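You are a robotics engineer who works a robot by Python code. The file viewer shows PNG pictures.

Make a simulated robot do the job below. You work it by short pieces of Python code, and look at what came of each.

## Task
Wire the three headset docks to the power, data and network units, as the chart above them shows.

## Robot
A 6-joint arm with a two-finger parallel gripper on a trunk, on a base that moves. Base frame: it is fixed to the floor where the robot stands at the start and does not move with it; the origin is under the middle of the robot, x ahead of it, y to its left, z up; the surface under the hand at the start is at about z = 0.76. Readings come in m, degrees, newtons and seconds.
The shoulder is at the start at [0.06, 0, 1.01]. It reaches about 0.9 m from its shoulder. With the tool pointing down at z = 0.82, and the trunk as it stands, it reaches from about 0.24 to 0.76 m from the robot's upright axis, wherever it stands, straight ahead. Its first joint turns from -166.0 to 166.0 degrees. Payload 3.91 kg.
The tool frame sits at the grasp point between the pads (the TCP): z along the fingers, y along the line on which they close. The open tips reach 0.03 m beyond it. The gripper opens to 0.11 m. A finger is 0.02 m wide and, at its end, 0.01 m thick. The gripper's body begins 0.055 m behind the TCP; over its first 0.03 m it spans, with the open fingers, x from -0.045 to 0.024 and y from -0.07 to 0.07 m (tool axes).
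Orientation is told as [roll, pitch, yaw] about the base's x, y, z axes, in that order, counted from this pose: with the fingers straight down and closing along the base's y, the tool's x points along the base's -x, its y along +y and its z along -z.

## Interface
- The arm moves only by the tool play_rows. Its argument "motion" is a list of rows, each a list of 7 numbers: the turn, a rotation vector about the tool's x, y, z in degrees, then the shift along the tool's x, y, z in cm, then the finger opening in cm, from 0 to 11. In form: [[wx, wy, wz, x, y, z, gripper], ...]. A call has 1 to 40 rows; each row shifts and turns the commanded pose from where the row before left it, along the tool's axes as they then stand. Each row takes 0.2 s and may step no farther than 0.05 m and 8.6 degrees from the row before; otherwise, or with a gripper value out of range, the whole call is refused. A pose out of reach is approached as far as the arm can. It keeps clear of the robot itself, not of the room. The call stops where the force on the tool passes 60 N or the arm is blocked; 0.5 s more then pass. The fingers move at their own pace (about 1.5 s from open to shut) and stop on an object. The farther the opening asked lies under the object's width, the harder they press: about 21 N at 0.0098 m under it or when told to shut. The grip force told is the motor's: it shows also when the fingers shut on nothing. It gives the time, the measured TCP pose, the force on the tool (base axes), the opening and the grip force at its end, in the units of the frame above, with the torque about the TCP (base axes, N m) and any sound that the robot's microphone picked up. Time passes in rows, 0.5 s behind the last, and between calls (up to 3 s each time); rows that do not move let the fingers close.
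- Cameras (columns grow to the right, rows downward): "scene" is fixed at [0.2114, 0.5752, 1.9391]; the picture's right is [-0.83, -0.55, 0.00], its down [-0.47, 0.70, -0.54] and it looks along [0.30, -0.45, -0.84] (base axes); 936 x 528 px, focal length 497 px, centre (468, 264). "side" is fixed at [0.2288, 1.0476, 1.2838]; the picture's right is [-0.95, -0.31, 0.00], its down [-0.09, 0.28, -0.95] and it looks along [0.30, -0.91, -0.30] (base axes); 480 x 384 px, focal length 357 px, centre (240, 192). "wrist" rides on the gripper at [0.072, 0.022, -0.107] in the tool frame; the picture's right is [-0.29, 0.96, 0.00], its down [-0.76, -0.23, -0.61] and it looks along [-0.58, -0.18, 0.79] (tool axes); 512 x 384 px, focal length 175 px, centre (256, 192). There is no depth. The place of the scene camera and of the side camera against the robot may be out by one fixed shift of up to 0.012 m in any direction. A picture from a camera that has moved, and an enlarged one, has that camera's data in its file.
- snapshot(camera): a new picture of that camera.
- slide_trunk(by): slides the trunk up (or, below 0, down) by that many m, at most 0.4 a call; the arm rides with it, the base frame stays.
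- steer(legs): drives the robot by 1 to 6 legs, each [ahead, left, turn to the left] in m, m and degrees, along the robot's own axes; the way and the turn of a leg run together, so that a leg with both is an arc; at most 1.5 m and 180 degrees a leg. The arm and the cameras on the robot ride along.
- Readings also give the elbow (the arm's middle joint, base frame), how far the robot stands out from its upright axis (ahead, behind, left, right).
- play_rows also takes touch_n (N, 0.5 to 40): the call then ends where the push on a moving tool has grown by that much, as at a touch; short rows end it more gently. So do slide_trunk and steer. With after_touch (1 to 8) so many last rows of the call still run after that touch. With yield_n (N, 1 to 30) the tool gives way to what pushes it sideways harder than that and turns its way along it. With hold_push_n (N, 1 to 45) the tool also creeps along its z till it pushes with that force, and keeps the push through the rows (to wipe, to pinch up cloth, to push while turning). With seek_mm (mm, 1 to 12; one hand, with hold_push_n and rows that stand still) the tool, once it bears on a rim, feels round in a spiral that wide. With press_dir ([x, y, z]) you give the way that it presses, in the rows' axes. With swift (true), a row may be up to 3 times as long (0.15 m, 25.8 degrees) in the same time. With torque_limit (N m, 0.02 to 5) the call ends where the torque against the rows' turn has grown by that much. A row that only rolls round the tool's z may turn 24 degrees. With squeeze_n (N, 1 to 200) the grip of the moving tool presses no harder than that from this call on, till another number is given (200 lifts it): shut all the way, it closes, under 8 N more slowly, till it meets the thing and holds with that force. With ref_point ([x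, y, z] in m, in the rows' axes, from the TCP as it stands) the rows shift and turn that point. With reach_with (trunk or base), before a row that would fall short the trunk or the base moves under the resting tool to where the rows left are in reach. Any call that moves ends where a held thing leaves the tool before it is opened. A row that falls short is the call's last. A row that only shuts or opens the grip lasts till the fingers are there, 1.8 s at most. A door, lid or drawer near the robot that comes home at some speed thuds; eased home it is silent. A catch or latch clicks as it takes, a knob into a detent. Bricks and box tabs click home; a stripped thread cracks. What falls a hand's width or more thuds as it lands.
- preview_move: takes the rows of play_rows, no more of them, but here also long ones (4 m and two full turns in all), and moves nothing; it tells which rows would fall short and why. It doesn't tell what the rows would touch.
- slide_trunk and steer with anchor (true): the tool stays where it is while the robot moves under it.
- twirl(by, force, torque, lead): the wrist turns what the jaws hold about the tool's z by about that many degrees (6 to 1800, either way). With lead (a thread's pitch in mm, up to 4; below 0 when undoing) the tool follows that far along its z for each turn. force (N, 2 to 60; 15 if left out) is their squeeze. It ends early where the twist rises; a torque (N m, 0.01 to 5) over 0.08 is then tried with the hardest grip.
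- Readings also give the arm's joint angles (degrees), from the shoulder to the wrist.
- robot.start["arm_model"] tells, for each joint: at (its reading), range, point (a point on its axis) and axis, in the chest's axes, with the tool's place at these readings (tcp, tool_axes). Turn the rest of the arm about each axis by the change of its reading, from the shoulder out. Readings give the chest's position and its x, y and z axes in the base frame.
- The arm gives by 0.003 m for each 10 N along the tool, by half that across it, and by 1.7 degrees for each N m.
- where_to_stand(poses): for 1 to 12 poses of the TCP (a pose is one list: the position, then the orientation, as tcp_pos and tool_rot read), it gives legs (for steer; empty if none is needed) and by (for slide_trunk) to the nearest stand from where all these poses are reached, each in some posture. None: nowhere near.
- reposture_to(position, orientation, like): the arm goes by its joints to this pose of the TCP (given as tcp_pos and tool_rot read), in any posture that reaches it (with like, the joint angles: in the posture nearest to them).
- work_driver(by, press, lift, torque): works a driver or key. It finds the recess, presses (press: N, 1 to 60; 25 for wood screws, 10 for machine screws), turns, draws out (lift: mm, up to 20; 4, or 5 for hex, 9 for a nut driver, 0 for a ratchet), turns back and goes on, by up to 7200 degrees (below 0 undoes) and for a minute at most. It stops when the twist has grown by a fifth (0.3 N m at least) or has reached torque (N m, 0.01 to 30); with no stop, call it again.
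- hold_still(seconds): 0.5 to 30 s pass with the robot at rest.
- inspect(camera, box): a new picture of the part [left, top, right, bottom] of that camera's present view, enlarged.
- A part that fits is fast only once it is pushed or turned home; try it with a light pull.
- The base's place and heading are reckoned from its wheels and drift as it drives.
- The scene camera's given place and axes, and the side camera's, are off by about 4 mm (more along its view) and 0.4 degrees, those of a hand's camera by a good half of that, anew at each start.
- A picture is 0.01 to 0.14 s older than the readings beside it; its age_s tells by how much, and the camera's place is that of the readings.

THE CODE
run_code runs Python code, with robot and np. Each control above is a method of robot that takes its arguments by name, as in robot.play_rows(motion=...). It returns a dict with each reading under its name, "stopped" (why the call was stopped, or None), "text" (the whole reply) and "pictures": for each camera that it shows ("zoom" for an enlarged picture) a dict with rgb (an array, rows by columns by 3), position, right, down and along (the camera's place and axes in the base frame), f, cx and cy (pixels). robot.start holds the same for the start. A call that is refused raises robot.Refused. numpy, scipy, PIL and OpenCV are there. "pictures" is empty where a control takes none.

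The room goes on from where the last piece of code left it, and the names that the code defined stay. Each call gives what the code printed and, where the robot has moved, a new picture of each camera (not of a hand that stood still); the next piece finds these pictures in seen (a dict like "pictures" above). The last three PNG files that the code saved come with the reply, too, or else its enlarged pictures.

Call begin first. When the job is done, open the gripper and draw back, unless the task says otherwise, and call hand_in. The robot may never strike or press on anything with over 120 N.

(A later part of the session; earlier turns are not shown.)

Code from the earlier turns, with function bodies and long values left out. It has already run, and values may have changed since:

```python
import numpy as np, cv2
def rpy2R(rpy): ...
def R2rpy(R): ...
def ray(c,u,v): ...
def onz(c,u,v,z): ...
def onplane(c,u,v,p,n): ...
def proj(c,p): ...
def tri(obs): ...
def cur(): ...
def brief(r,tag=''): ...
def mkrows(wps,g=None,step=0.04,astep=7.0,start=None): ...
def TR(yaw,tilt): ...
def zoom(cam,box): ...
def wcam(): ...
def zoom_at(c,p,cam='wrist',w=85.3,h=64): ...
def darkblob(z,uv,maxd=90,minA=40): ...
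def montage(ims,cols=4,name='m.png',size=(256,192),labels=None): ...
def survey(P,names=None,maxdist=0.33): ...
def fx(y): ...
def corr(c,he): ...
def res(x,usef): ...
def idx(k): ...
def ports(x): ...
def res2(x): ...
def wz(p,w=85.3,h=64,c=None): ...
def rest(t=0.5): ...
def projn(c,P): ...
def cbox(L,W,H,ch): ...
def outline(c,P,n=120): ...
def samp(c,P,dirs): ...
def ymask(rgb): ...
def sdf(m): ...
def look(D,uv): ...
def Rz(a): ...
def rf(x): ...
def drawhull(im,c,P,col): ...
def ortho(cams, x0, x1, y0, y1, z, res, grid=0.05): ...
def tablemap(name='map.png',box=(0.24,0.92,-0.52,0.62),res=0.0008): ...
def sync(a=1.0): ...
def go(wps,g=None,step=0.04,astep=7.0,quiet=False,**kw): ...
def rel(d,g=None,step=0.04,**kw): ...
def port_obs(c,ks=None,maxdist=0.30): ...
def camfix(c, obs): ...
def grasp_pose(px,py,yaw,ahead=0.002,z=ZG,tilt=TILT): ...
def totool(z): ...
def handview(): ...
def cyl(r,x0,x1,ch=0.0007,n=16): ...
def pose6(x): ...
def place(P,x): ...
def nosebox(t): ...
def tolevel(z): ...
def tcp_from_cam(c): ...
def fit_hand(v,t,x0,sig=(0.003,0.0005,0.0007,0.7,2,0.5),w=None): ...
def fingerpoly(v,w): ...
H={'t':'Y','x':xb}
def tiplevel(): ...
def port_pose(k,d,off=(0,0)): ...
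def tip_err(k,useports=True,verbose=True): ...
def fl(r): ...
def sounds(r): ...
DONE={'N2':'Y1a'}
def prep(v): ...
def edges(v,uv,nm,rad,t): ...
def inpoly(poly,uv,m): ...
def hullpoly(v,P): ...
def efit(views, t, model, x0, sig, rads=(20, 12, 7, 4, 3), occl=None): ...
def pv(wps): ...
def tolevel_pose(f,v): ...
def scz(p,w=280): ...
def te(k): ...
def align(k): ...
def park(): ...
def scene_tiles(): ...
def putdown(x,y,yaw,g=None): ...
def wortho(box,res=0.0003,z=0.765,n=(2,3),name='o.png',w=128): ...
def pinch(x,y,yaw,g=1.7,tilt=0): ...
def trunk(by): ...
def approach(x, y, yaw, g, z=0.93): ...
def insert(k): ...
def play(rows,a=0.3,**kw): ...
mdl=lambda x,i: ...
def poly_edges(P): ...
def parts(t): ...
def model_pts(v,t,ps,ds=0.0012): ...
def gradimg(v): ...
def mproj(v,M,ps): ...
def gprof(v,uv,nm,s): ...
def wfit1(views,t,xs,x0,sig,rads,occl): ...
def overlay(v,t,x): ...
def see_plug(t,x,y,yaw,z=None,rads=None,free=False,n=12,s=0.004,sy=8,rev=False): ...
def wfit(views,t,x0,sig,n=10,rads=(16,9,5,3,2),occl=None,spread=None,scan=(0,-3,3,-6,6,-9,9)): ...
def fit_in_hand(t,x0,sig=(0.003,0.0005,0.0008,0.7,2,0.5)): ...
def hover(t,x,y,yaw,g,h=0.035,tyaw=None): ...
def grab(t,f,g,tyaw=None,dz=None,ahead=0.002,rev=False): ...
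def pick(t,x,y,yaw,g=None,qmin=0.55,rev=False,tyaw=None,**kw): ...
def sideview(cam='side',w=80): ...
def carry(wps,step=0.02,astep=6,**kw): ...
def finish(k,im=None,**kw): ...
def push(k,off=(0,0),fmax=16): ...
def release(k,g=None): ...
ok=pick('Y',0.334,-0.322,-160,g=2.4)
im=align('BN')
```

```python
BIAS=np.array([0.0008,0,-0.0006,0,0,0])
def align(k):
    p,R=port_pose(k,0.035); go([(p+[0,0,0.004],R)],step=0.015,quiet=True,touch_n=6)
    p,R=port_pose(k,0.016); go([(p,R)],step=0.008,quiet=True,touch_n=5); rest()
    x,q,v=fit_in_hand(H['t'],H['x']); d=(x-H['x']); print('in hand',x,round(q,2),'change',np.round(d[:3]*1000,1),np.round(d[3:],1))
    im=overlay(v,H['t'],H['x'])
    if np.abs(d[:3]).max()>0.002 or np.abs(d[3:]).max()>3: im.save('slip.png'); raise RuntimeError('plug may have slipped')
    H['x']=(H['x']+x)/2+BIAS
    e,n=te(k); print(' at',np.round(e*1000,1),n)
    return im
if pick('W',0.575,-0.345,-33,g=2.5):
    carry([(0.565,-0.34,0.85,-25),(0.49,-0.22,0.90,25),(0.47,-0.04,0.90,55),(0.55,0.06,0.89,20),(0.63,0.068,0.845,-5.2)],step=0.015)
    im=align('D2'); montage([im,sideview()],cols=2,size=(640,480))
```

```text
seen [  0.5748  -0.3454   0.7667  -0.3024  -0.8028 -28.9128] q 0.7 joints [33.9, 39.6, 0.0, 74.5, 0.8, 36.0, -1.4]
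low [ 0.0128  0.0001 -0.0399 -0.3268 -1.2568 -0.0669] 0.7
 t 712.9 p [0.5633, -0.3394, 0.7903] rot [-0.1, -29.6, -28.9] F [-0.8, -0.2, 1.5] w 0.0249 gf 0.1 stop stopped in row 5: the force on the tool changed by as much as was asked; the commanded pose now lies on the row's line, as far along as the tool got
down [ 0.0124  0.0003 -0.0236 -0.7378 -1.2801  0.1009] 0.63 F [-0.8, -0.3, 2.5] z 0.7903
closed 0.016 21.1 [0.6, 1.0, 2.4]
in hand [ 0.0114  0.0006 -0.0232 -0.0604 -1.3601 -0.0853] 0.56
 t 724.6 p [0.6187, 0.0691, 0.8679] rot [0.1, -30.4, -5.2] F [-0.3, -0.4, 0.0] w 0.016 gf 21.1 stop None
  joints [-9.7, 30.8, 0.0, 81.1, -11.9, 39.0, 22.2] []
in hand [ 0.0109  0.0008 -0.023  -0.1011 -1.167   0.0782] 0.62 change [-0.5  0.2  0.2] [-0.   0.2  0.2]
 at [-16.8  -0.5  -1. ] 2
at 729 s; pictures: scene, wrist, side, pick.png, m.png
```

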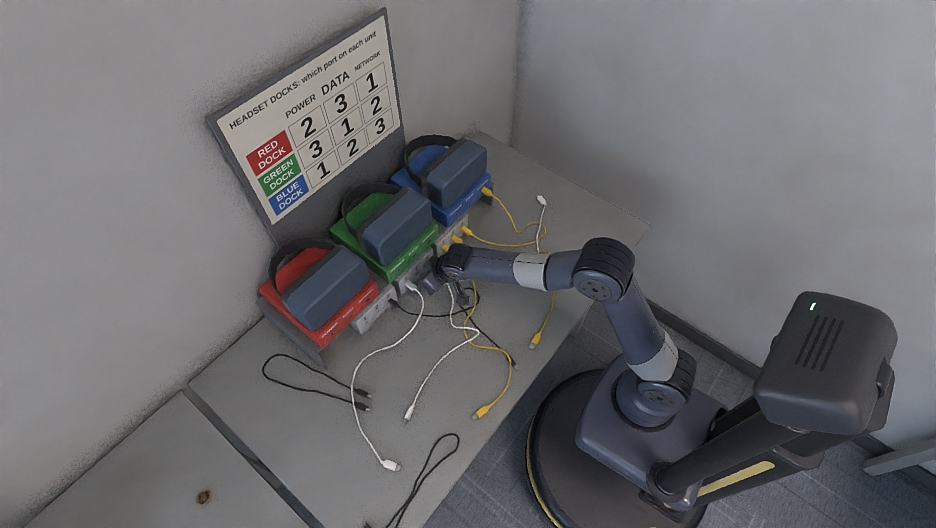

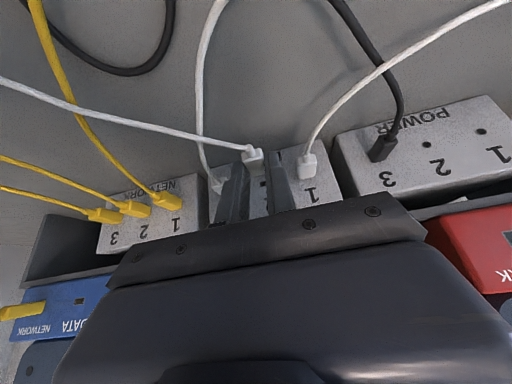

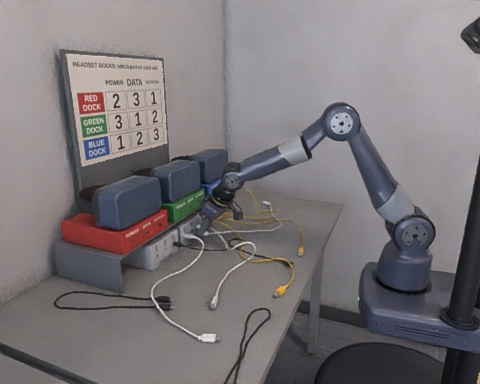

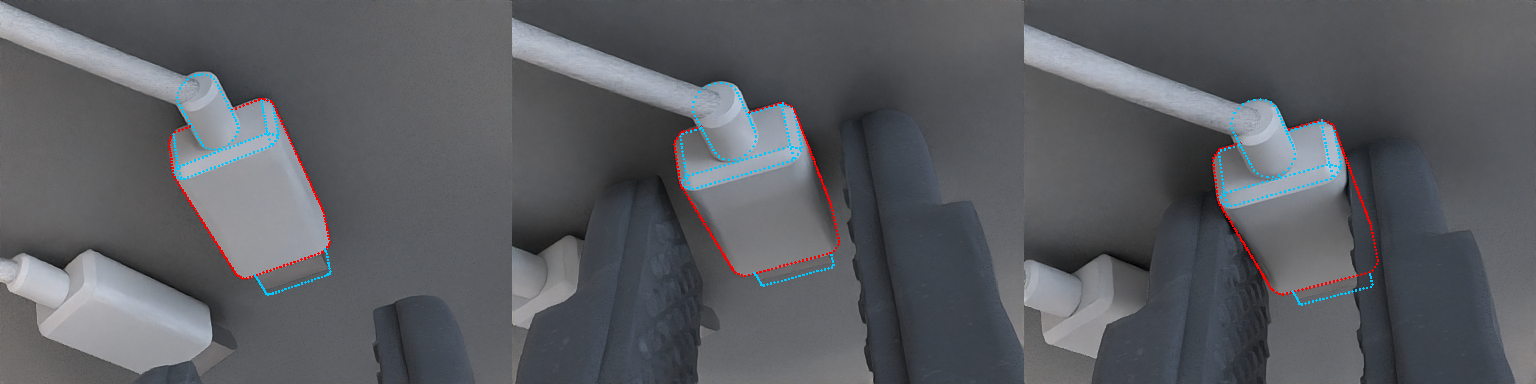

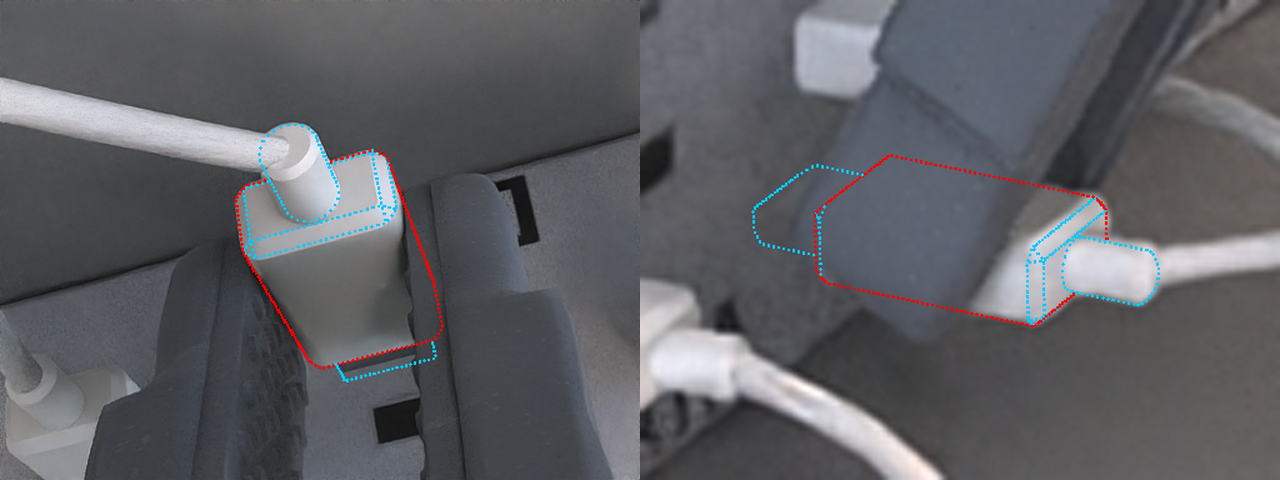

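```python
print(finish('D2'))
if 'D2' in DONE: park(); T=tablemap()
```

```text
at [-3.2 -0.  -0.4] 2 [0. 0. 0.]
 at [-2.3  0.1 -0.2] 2 [-0.   0.2 -0.5]
 at [-0.4  0.6 -0.3] 1 [-0.6 -0.3 -0.4]
 at [0.5 0.3 0.7] 1 [-0.9  0.8  1.3]
 at [2.2 1.1 0.1] 1 [-1.8  0.6  0.2]
   [2.2 0.3 0.7] [-4.1  0.6  1. ] []
   [ 3.5 -0.1  0.8] [-6.3  0.4  0.6] []
   [5.1 0.3 0.3] [-8.3 -0.4  3.5] []
   [5.5 0.3 0.3] [-9.3  0.2  1.6] []
   [7.4 0.4 0.5] [-7.9 -0.5  1. ] []
   [ 9.2 -0.1  0.6] [-8.6  1.3  2.2] ['heard: snap']
   [ 9.5 -0.1  0.7] [-10.3   1.    2.1] []
   [9.7 0.1 0.6] [-17.5   0.5   2.8] []
depth 9.7 of 9.0 snap True
pull [1.7 1.8 3. ] depth [10.9  1.3 -0.1] []
True
at 750 s; pictures: scene, wrist, side, ins.png, map.png
```

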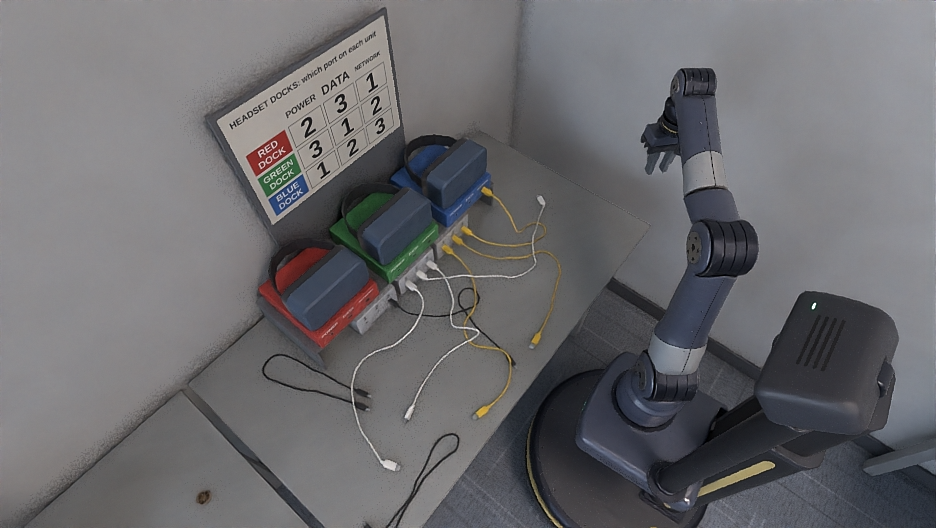

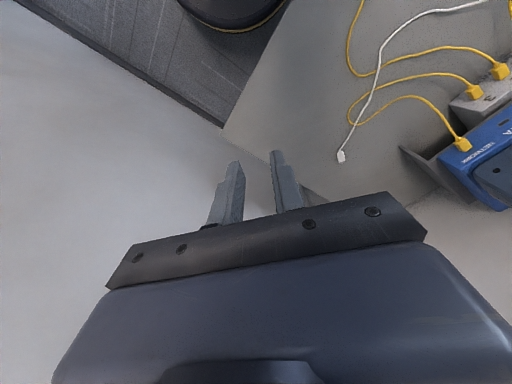

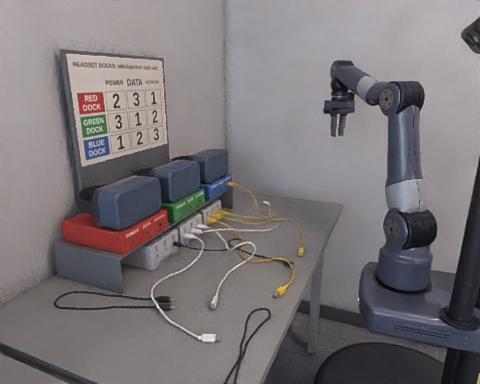

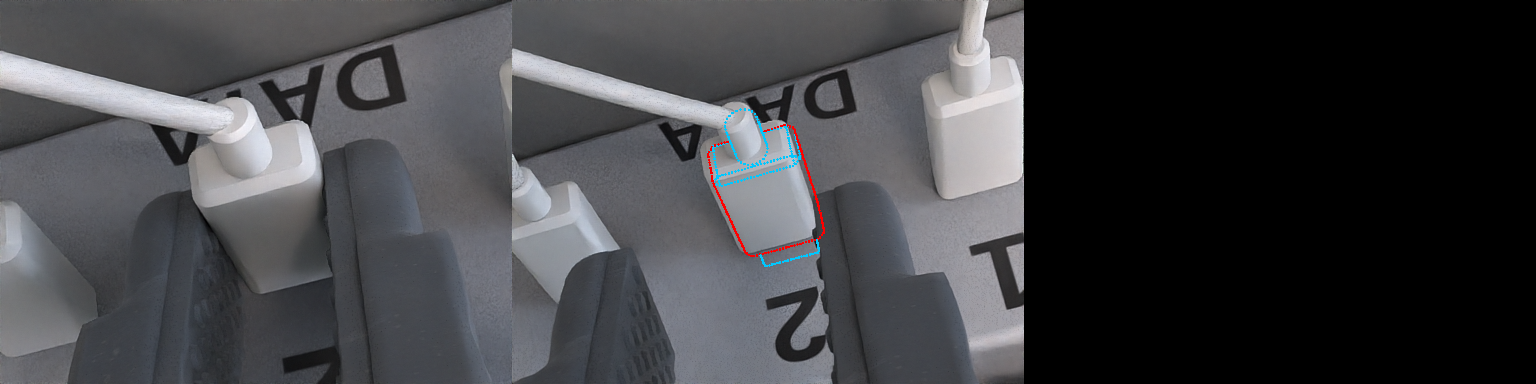

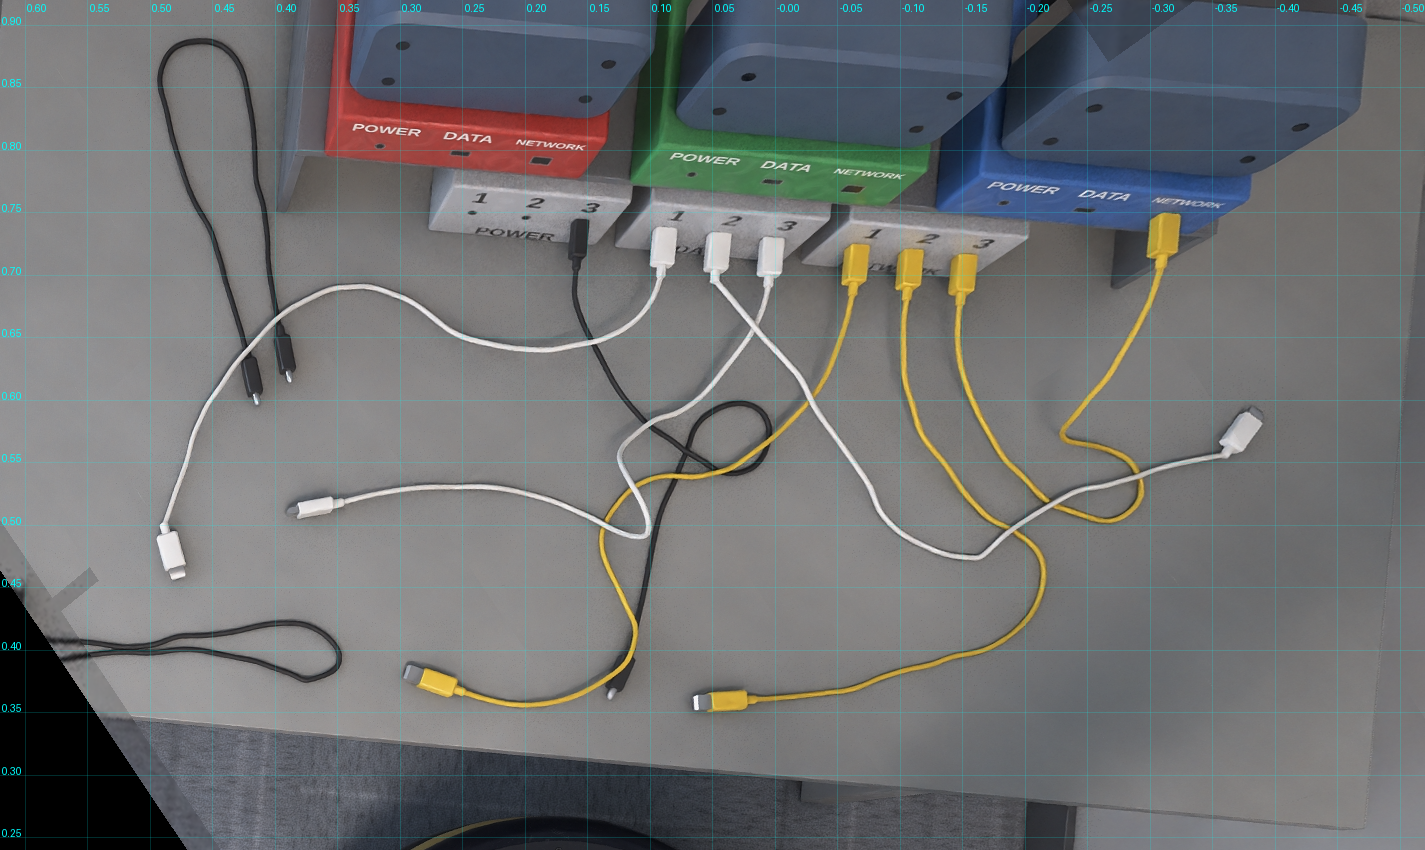

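```python
if pick('W',0.574,-0.372,-40):
    carry([(0.56,-0.36,0.85,-40),(0.47,-0.25,0.91,-30),(0.52,-0.16,0.92,-10),(0.61,-0.157,0.91,-5.2)],step=0.015)
    im=align('BD'); print(finish('BD',im))
    if 'BD' in DONE: park(); T=tablemap()
```

```text
seen [  0.5738  -0.3728   0.7671  -0.2251  -1.238  -35.7216] q 0.65 joints [35.1, 41.9, 0.0, 70.3, -4.1, 37.9, 7.7]
low [ 0.0136  0.0011 -0.0401 -0.2745 -1.2413  0.0495] 0.73
down [ 0.0137 -0.     -0.0233 -0.5794 -0.8485  0.0386] 0.7 F [0.5, -0.8, 3.0] z 0.7895
closed 0.0158 20.9 [-0.5, 0.3, 2.4]
in hand [ 0.0134  0.0006 -0.023  -0.0266 -0.4798  0.1463] 0.56
 t 765.5 p [0.5952, -0.1573, 0.9344] rot [-0.3, -30.0, -5.1] F [-0.6, 0.0, -1.4] w 0.0158 gf 20.9 stop None
  joints [18.7, 26.2, 0.0, 75.7, 8.5, 49.0, -17.4] []
in hand [ 0.0132  0.0007 -0.0232 -0.0144 -1.6409  0.143 ] 0.64 change [-0.2  0.2 -0.2] [ 0.  -1.2 -0. ]
 at [-16.9   0.   -2.3] 2
 at [-2.5  0.8  0.4] 2 [0. 0. 0.]
 at [-0.9  0.2  0.7] 2 [-0.3 -0.1 -0.3]
 at [ 0.4  0.3 -0.1] 2 [0.7 0.9 0.1]
 at [1.6 0.1 0.3] 2 [-0.8  0.3  1. ]
 at [ 2.8 -0.   0.3] 2 [-2.   0.6  1.4]
   [3.1 0.1 0.4] [-4.4 -0.9  2.3] []
   [4.5 0.4 0.4] [-6.4 -0.7  2.1] []
   [6.2 0.5 0.2] [-10.3   0.3   0.5] []
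   [7.5 0.3 0.4] [-7.1 -0.  -0.2] []
   [9.4 0.4 0.2] [-7.  -0.   1.4] ['heard: snap']
   [9.9 0.3 0.4] [-13.3   1.8   1.8] []
   [10.   0.3  0.3] [-15.4   0.    1.9] []
   [10.   0.3  0.3] [-19.3   1.2   2.4] []
depth 10.0 of 9.0 snap True
pull [4.4 0.5 2.3] depth [9.8 0.2 0.5] []
True
at 789 s; pictures: scene, wrist, side, pick.png, ins.png, map.png
```

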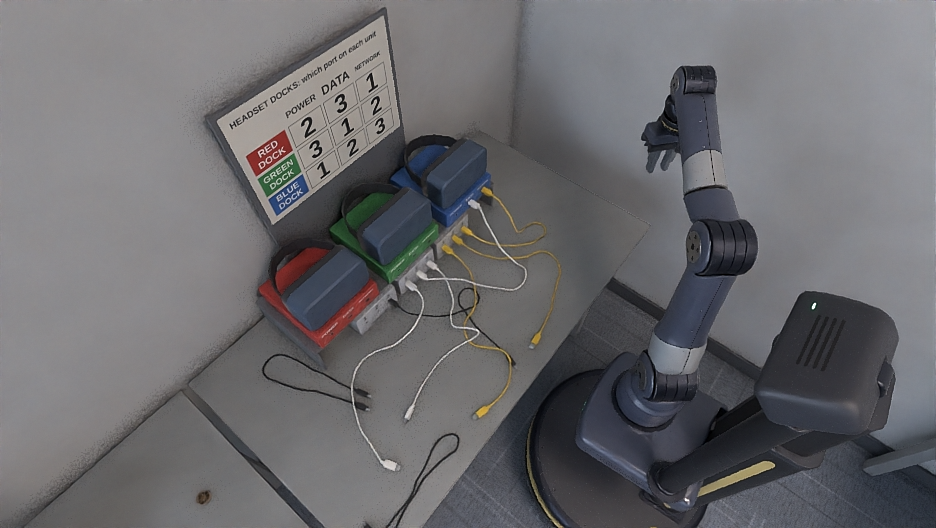

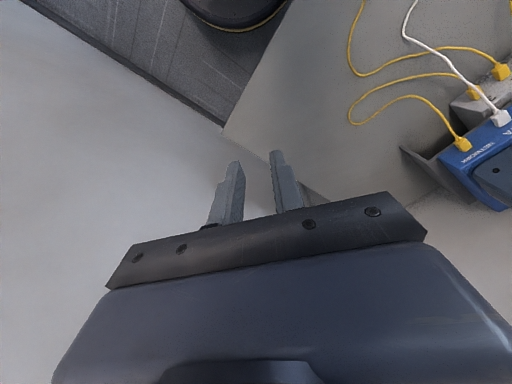

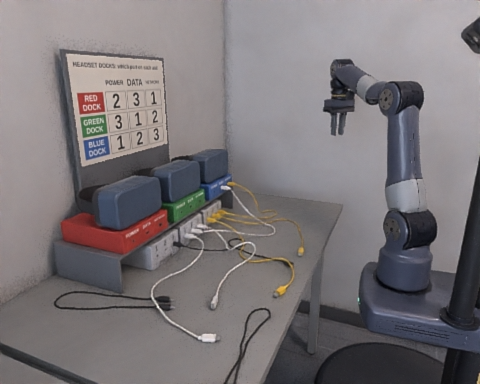

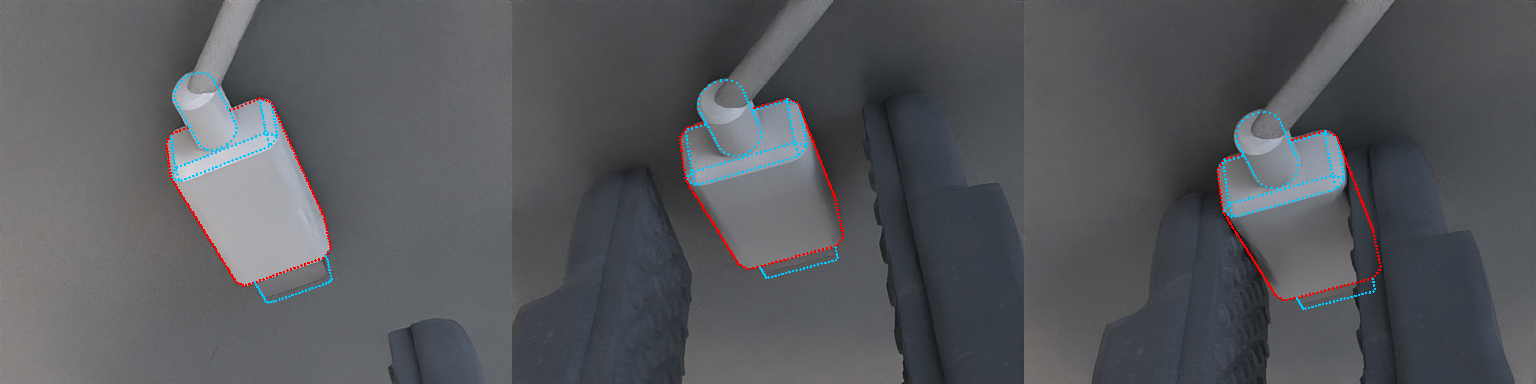

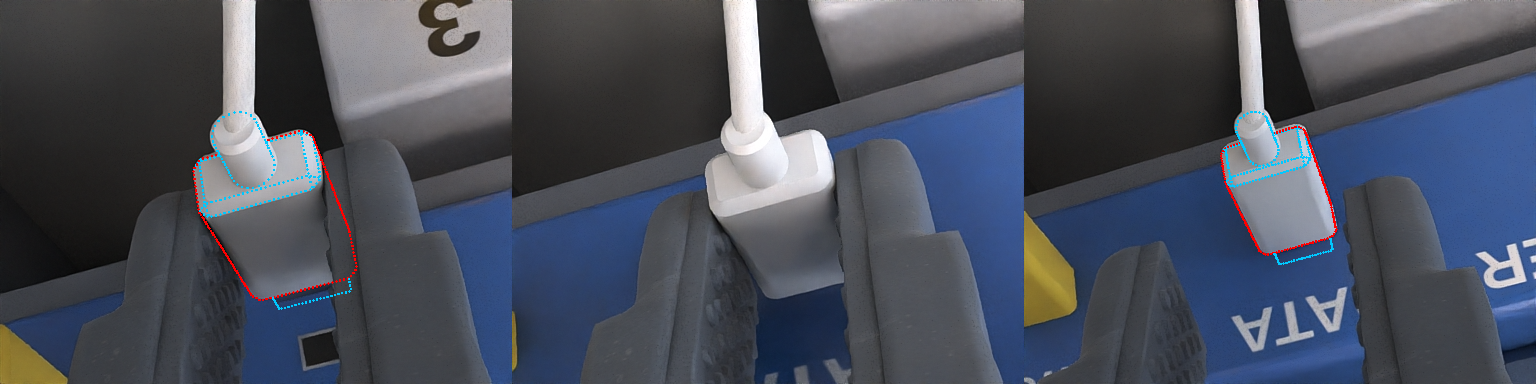

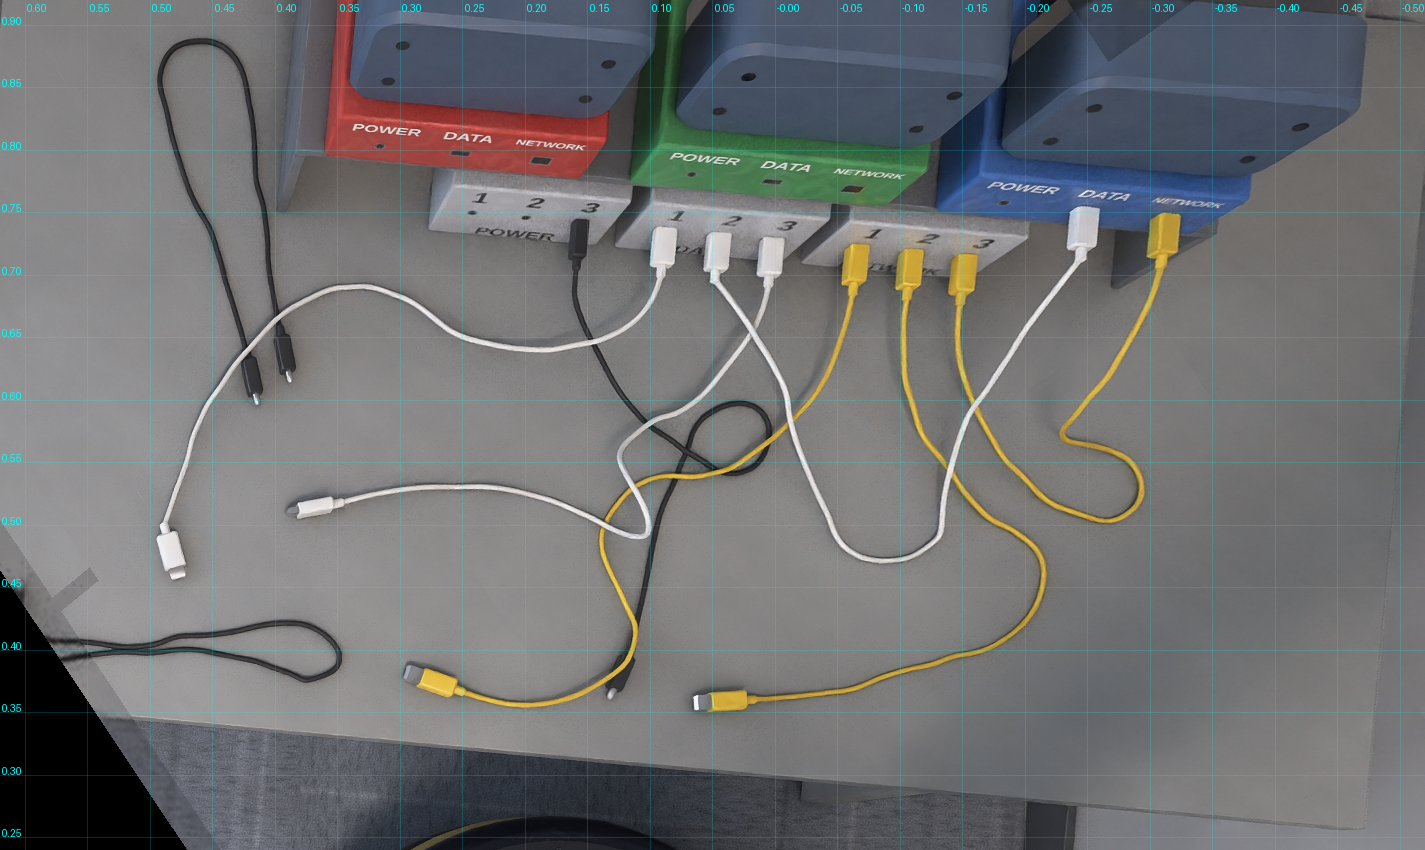

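```python
if pick('W',0.478,0.483,-168,rev=True):
    carry([(0.475,0.47,0.86,12),(0.45,0.36,0.98,30),(0.38,0.15,0.98,55),(0.34,-0.10,0.90,70),(0.38,-0.14,0.83,80),(0.415,-0.10,0.795,85)],step=0.015)
    putdown(0.42,-0.085,85)
    park(); T=tablemap()
```

```text
seen [   0.4801    0.4836    0.7667   -0.1923    2.2074 -164.0574] q 0.83 joints [-56.5, 46.0, 0.0, 63.4, -26.4, 51.2, 57.6]
low [  0.0132  -0.0004  -0.0392   0.3013   1.7725 179.7173] 0.85
down [  0.011    0.0014  -0.0248   0.3292   1.7857 179.7828] 0.84 F [-0.3, -1.0, -0.2] z 0.7916
closed 0.0159 21.3 [-0.1, 0.2, 1.0]
in hand [  0.0124   0.0005  -0.0251   0.0861  -0.2544 180.3543] 0.66
 t 815.7 p [0.4149, -0.113, 0.821] rot [0.1, -30.0, 84.9] F [0.1, -0.2, -0.8] w 0.0159 gf 21.4 stop None
  joints [32.0, 27.6, 0.0, 95.5, 27.7, 73.5, -128.8] []
  joints [29.8, 28.0, 0.0, 96.7, 28.5, 71.4, -127.9] []
at 826 s; pictures: scene, wrist, side, pick.png, map.png
```

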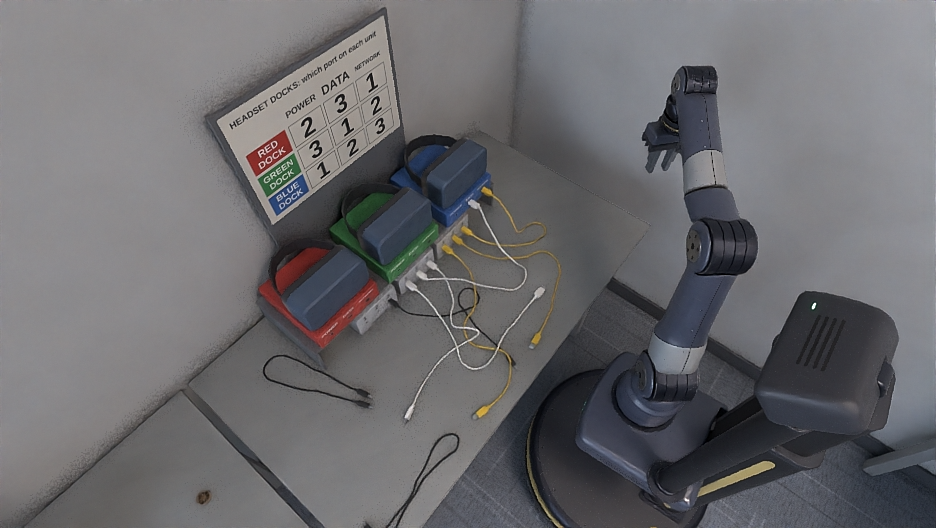

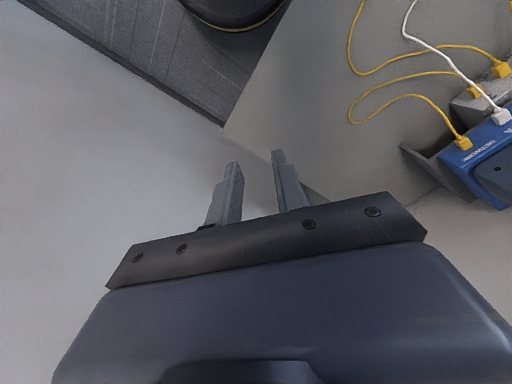

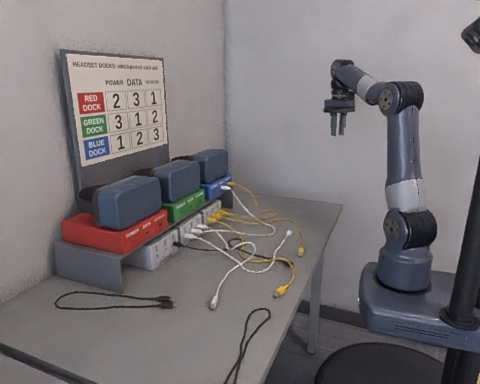

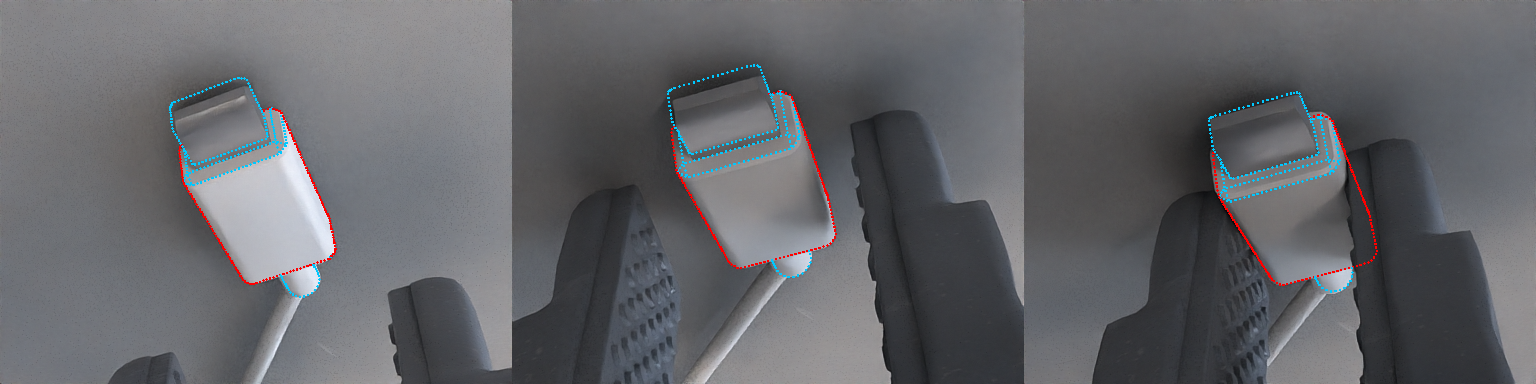

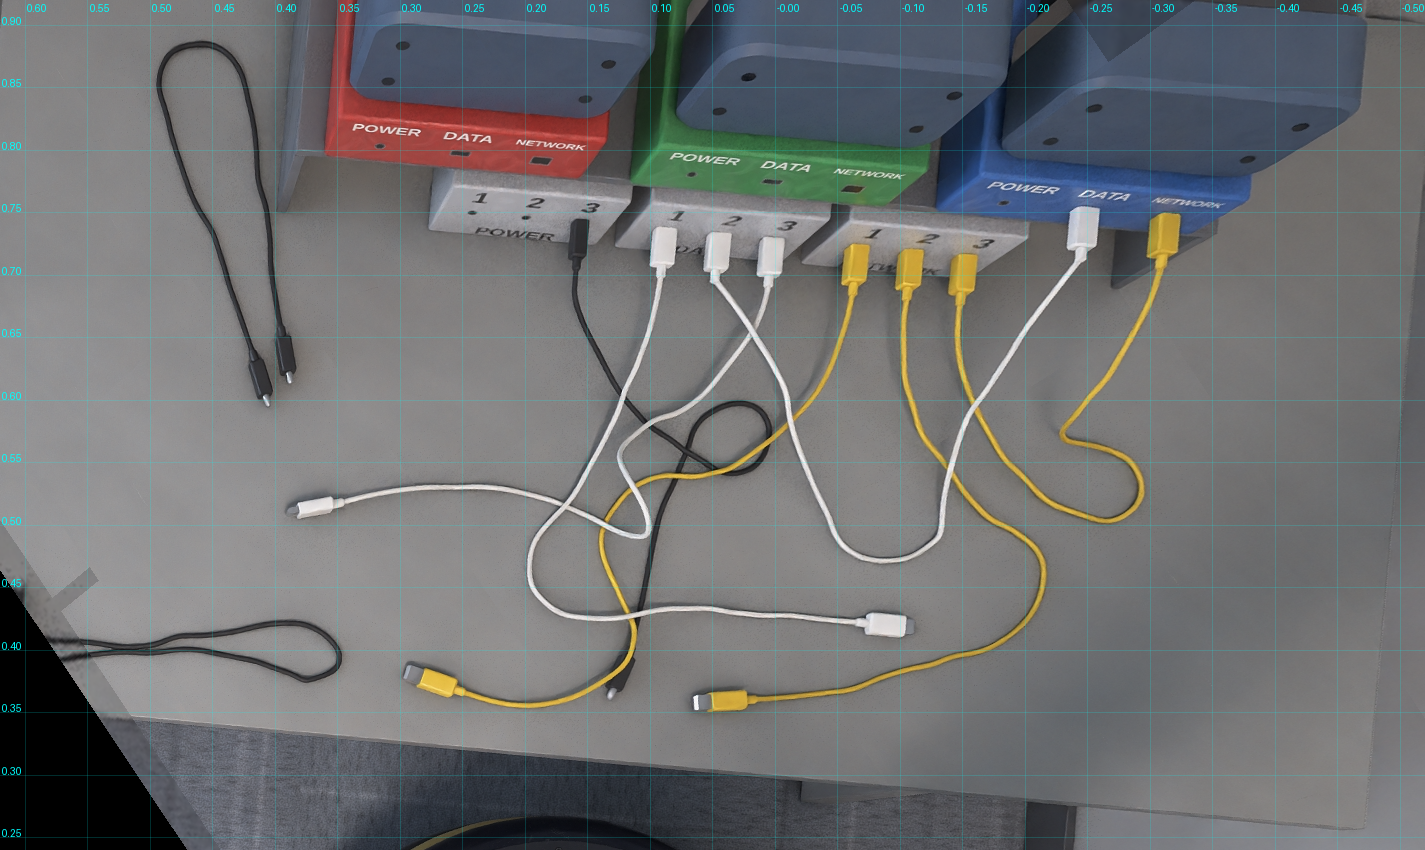

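```python
if pick('W',0.42,-0.088,-93):
    carry([(0.42,-0.09,0.83,-90),(0.45,-0.24,0.92,-70),(0.50,-0.08,0.96,-35),(0.56,0.05,0.94,-10),(0.63,0.068,0.91,-5.2)],step=0.015)
    im=align('GD'); print(finish('GD',im))
    if 'GD' in DONE: park(); T=tablemap()
```

```text
seen [  0.4195  -0.0876   0.7668  -0.3311  -0.8124 -95.5271] q 0.7 joints [-4.2, 21.8, 0.0, 102.7, -33.7, 64.0, 114.6]
low [ 0.0141  0.0008 -0.0376 -1.289  -0.4412  0.0014] 0.73
 t 832.8 p [0.4213, -0.0756, 0.7895] rot [0.1, -29.8, -95.6] F [0.9, 0.2, 1.8] w 0.0298 gf 0.1 stop stopped in row 5: the force on the tool changed by as much as was asked; the commanded pose now lies on the row's line, as far along as the tool got
down [ 0.0142 -0.0004 -0.024  -0.4685 -1.2967  0.419 ] 0.66 F [0.9, 0.5, 1.2] z 0.7895
closed 0.0159 20.8 [-0.5, 2.3, 4.3]
in hand [ 0.0139  0.0006 -0.0233 -0.1579 -0.9111  0.1152] 0.6
 t 845.8 p [0.6157, 0.0666, 0.9335] rot [-0.2, -30.0, -5.0] F [0.6, 0.1, -0.1] w 0.0158 gf 21.2 stop None
  joints [-9.6, 26.6, 0.0, 75.1, -9.8, 49.5, 19.1] []
in hand [ 0.0131  0.0008 -0.023  -0.1796 -1.4005  0.1925] 0.66 change [-0.7  0.2  0.3] [-0.  -0.5  0.1]
 at [-15.1   0.4   0.9] 3
 at [-5.1 -0.  -0.9] 4 [0. 0. 0.]
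 at [-4.5 -0.8 -0.8] 4 [ 0.2 -0.6 -0.1]
 at [-2.1 -0.2  0.5] 4 [ 0.2  0.9 -0.3]
 at [-1.2  0.3 -0.7] 4 [ 0.8  0.3 -0.1]
 at [ 0.3 -0.4 -0.3] 4 [-0.2  0.7  1. ]
 at [1.4 0.5 0.3] 5 [-0.6  0.3  2.1]
 at [2.1 0.6 0.3] 5 [-3.1 -0.5  2.5]
   [4.  0.6 0.4] [-5.5 -1.   0. ] []
   [4.4 0.6 0.4] [-6.9  0.3 -0.8] []
   [5.5 0.5 0.4] [-11.4   0.5  -0.1] []
   [8.  0.4 0.4] [-8.   0.2 -0.7] []
   [9.1 0.3 0.3] [-8.1 -0.4  0.9] ['heard: snap']
   [9.9 0.3 0.3] [-11.7   1.1   2.6] []
   [9.9 0.3 0.3] [-14.9   1.6   2.1] []
   [9.9 0.3 0.3] [-21.2   0.6   2.2] []
depth 9.9 of 9.0 snap True
pull [ 2.5 -0.7  2.5] depth [9.9 0.2 0.4] []
True
at 871 s; pictures: scene, wrist, side, pick.png, ins.png, map.png
```

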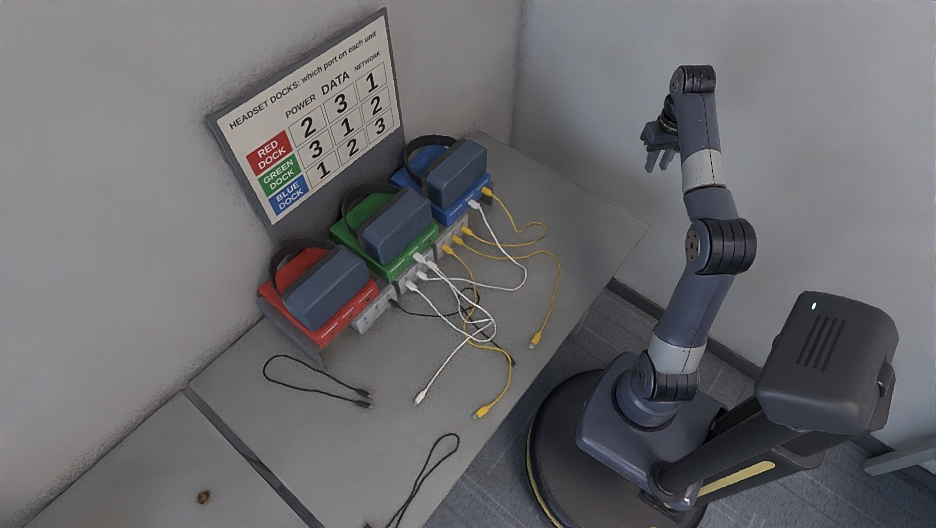

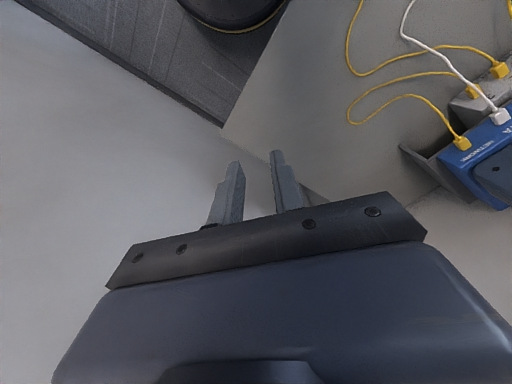

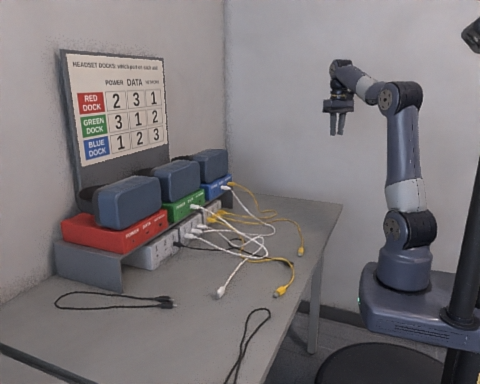

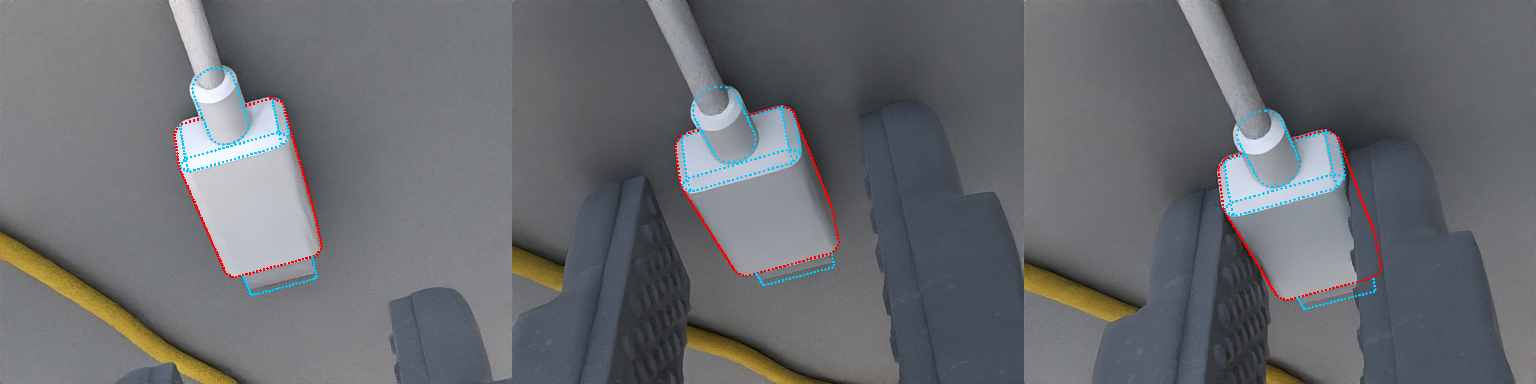

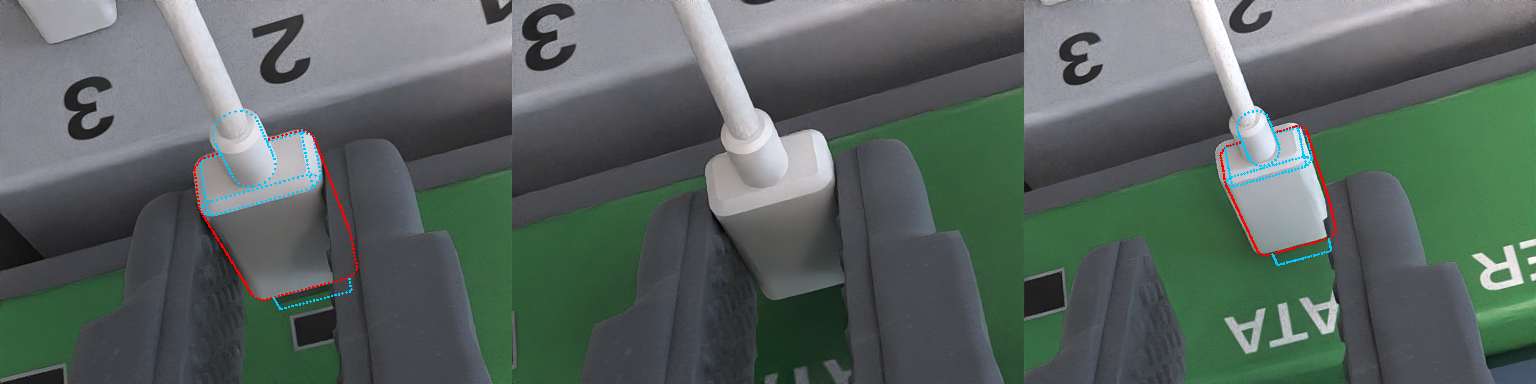

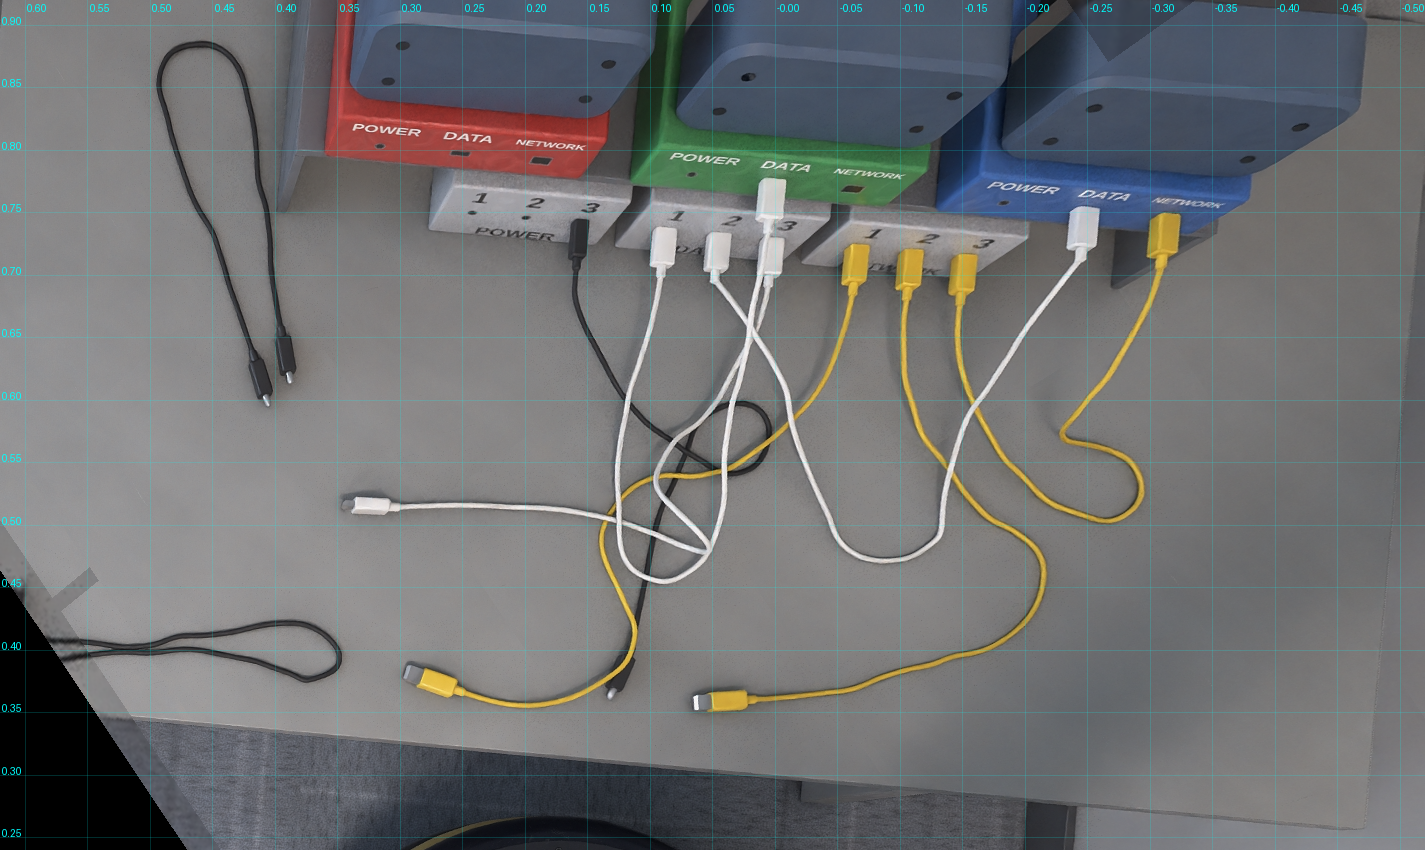

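```python
approach(0.66,0.40,6,1.7,z=0.9)
print(pv([(np.array([0.685,0.404,0.76])-0.03*TR(6,22)[:,2],TR(6,22))]))
go([(np.array([0.685,0.404,0.80])-0.03*TR(6,22)[:,2],TR(6,22))],quiet=True); rest()
im=wortho((0.58,0.72,0.34,0.47),n=(2,2),res=0.0002,z=0.764,w=86)
```

```text
every row is in reach
at 878 s; pictures: scene, wrist, side, o.png
```

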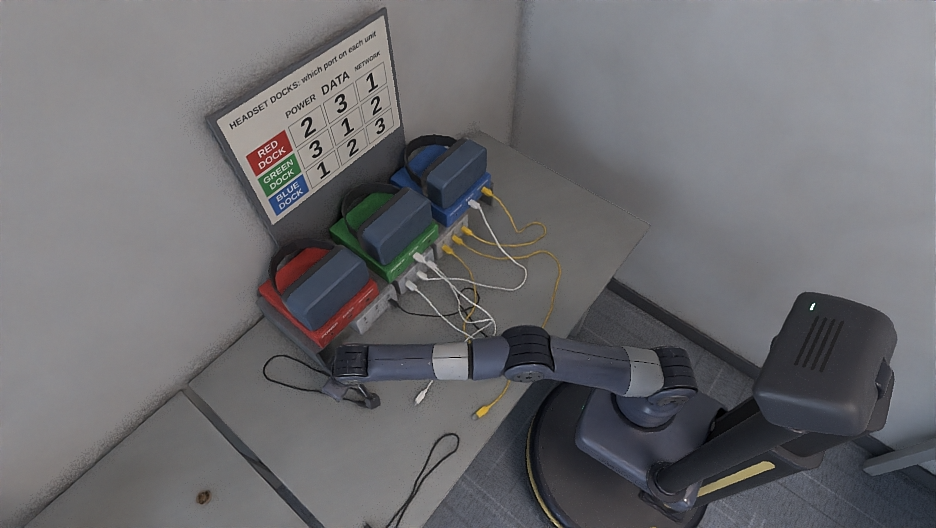

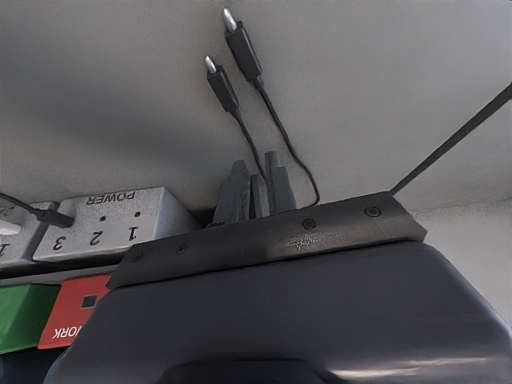

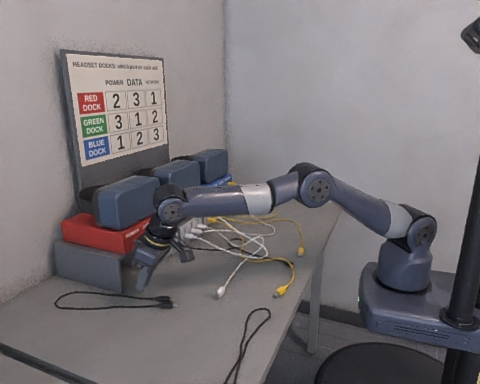

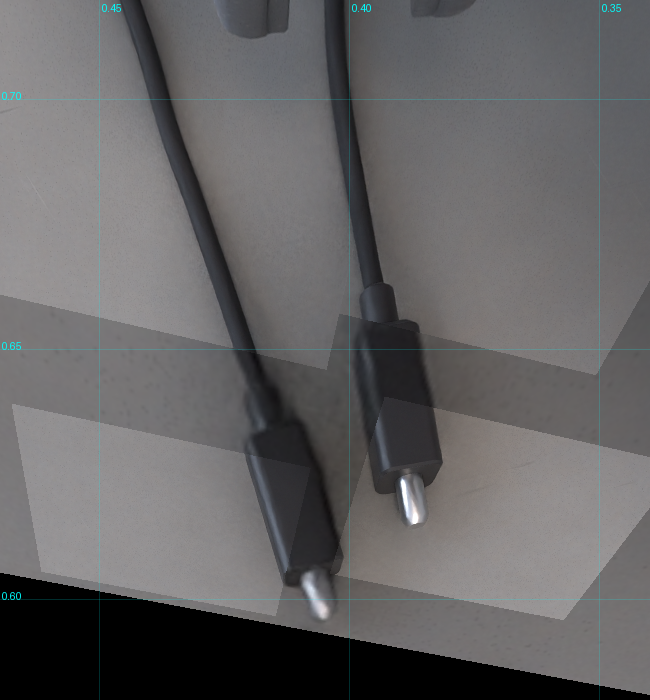

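```python
ims=pinch(0.692,0.4005,8,tilt=22)
def tp(x,y,z,yaw,tilt): R=TR(yaw,tilt); return (np.array([x,y,z])-0.03*R[:,2],R)
W=[tp(0.685,0.395,0.80,10,22),tp(0.64,0.34,0.80,45,22),tp(0.60,0.30,0.79,80,20),tp(0.60,0.29,0.767,85,20)]
t=pv(W); print(t)
if 'every row' in t:
    go(W,step=0.012,astep=4); play([[0,0,0,0,0,0,1.6]],squeeze_n=200); rel([0,0,0.03],step=0.01,quiet=True); rel([0,0,0.07],quiet=True)
    park(); T=tablemap()
montage(ims,cols=3,size=(384,288))
```

```text
t 883.0 p [0.6815, 0.3979, 0.7919] rot [-0.1, -22.2, 7.7] F [-0.3, 1.1, 1.3] w 0.0171 gf 0.0 stop stopped in row 9: the force on the tool changed by as much as was asked; the commanded pose now lies on the row's line, as far along as the tool got
 t 885.6 p [0.6819, 0.3981, 0.7919] rot [-0.2, -21.9, 7.9] F [0.8, -0.8, 0.7] w 0.0031 gf 13.8 stop None
every row is in reach
 t 891.0 p [0.5997, 0.2785, 0.7954] rot [0.4, -20.0, 85.0] F [-0.8, -0.4, 0.7] w 0.0031 gf 13.2 stop None
at 900 s; pictures: scene, wrist, side, map.png, m.png
```

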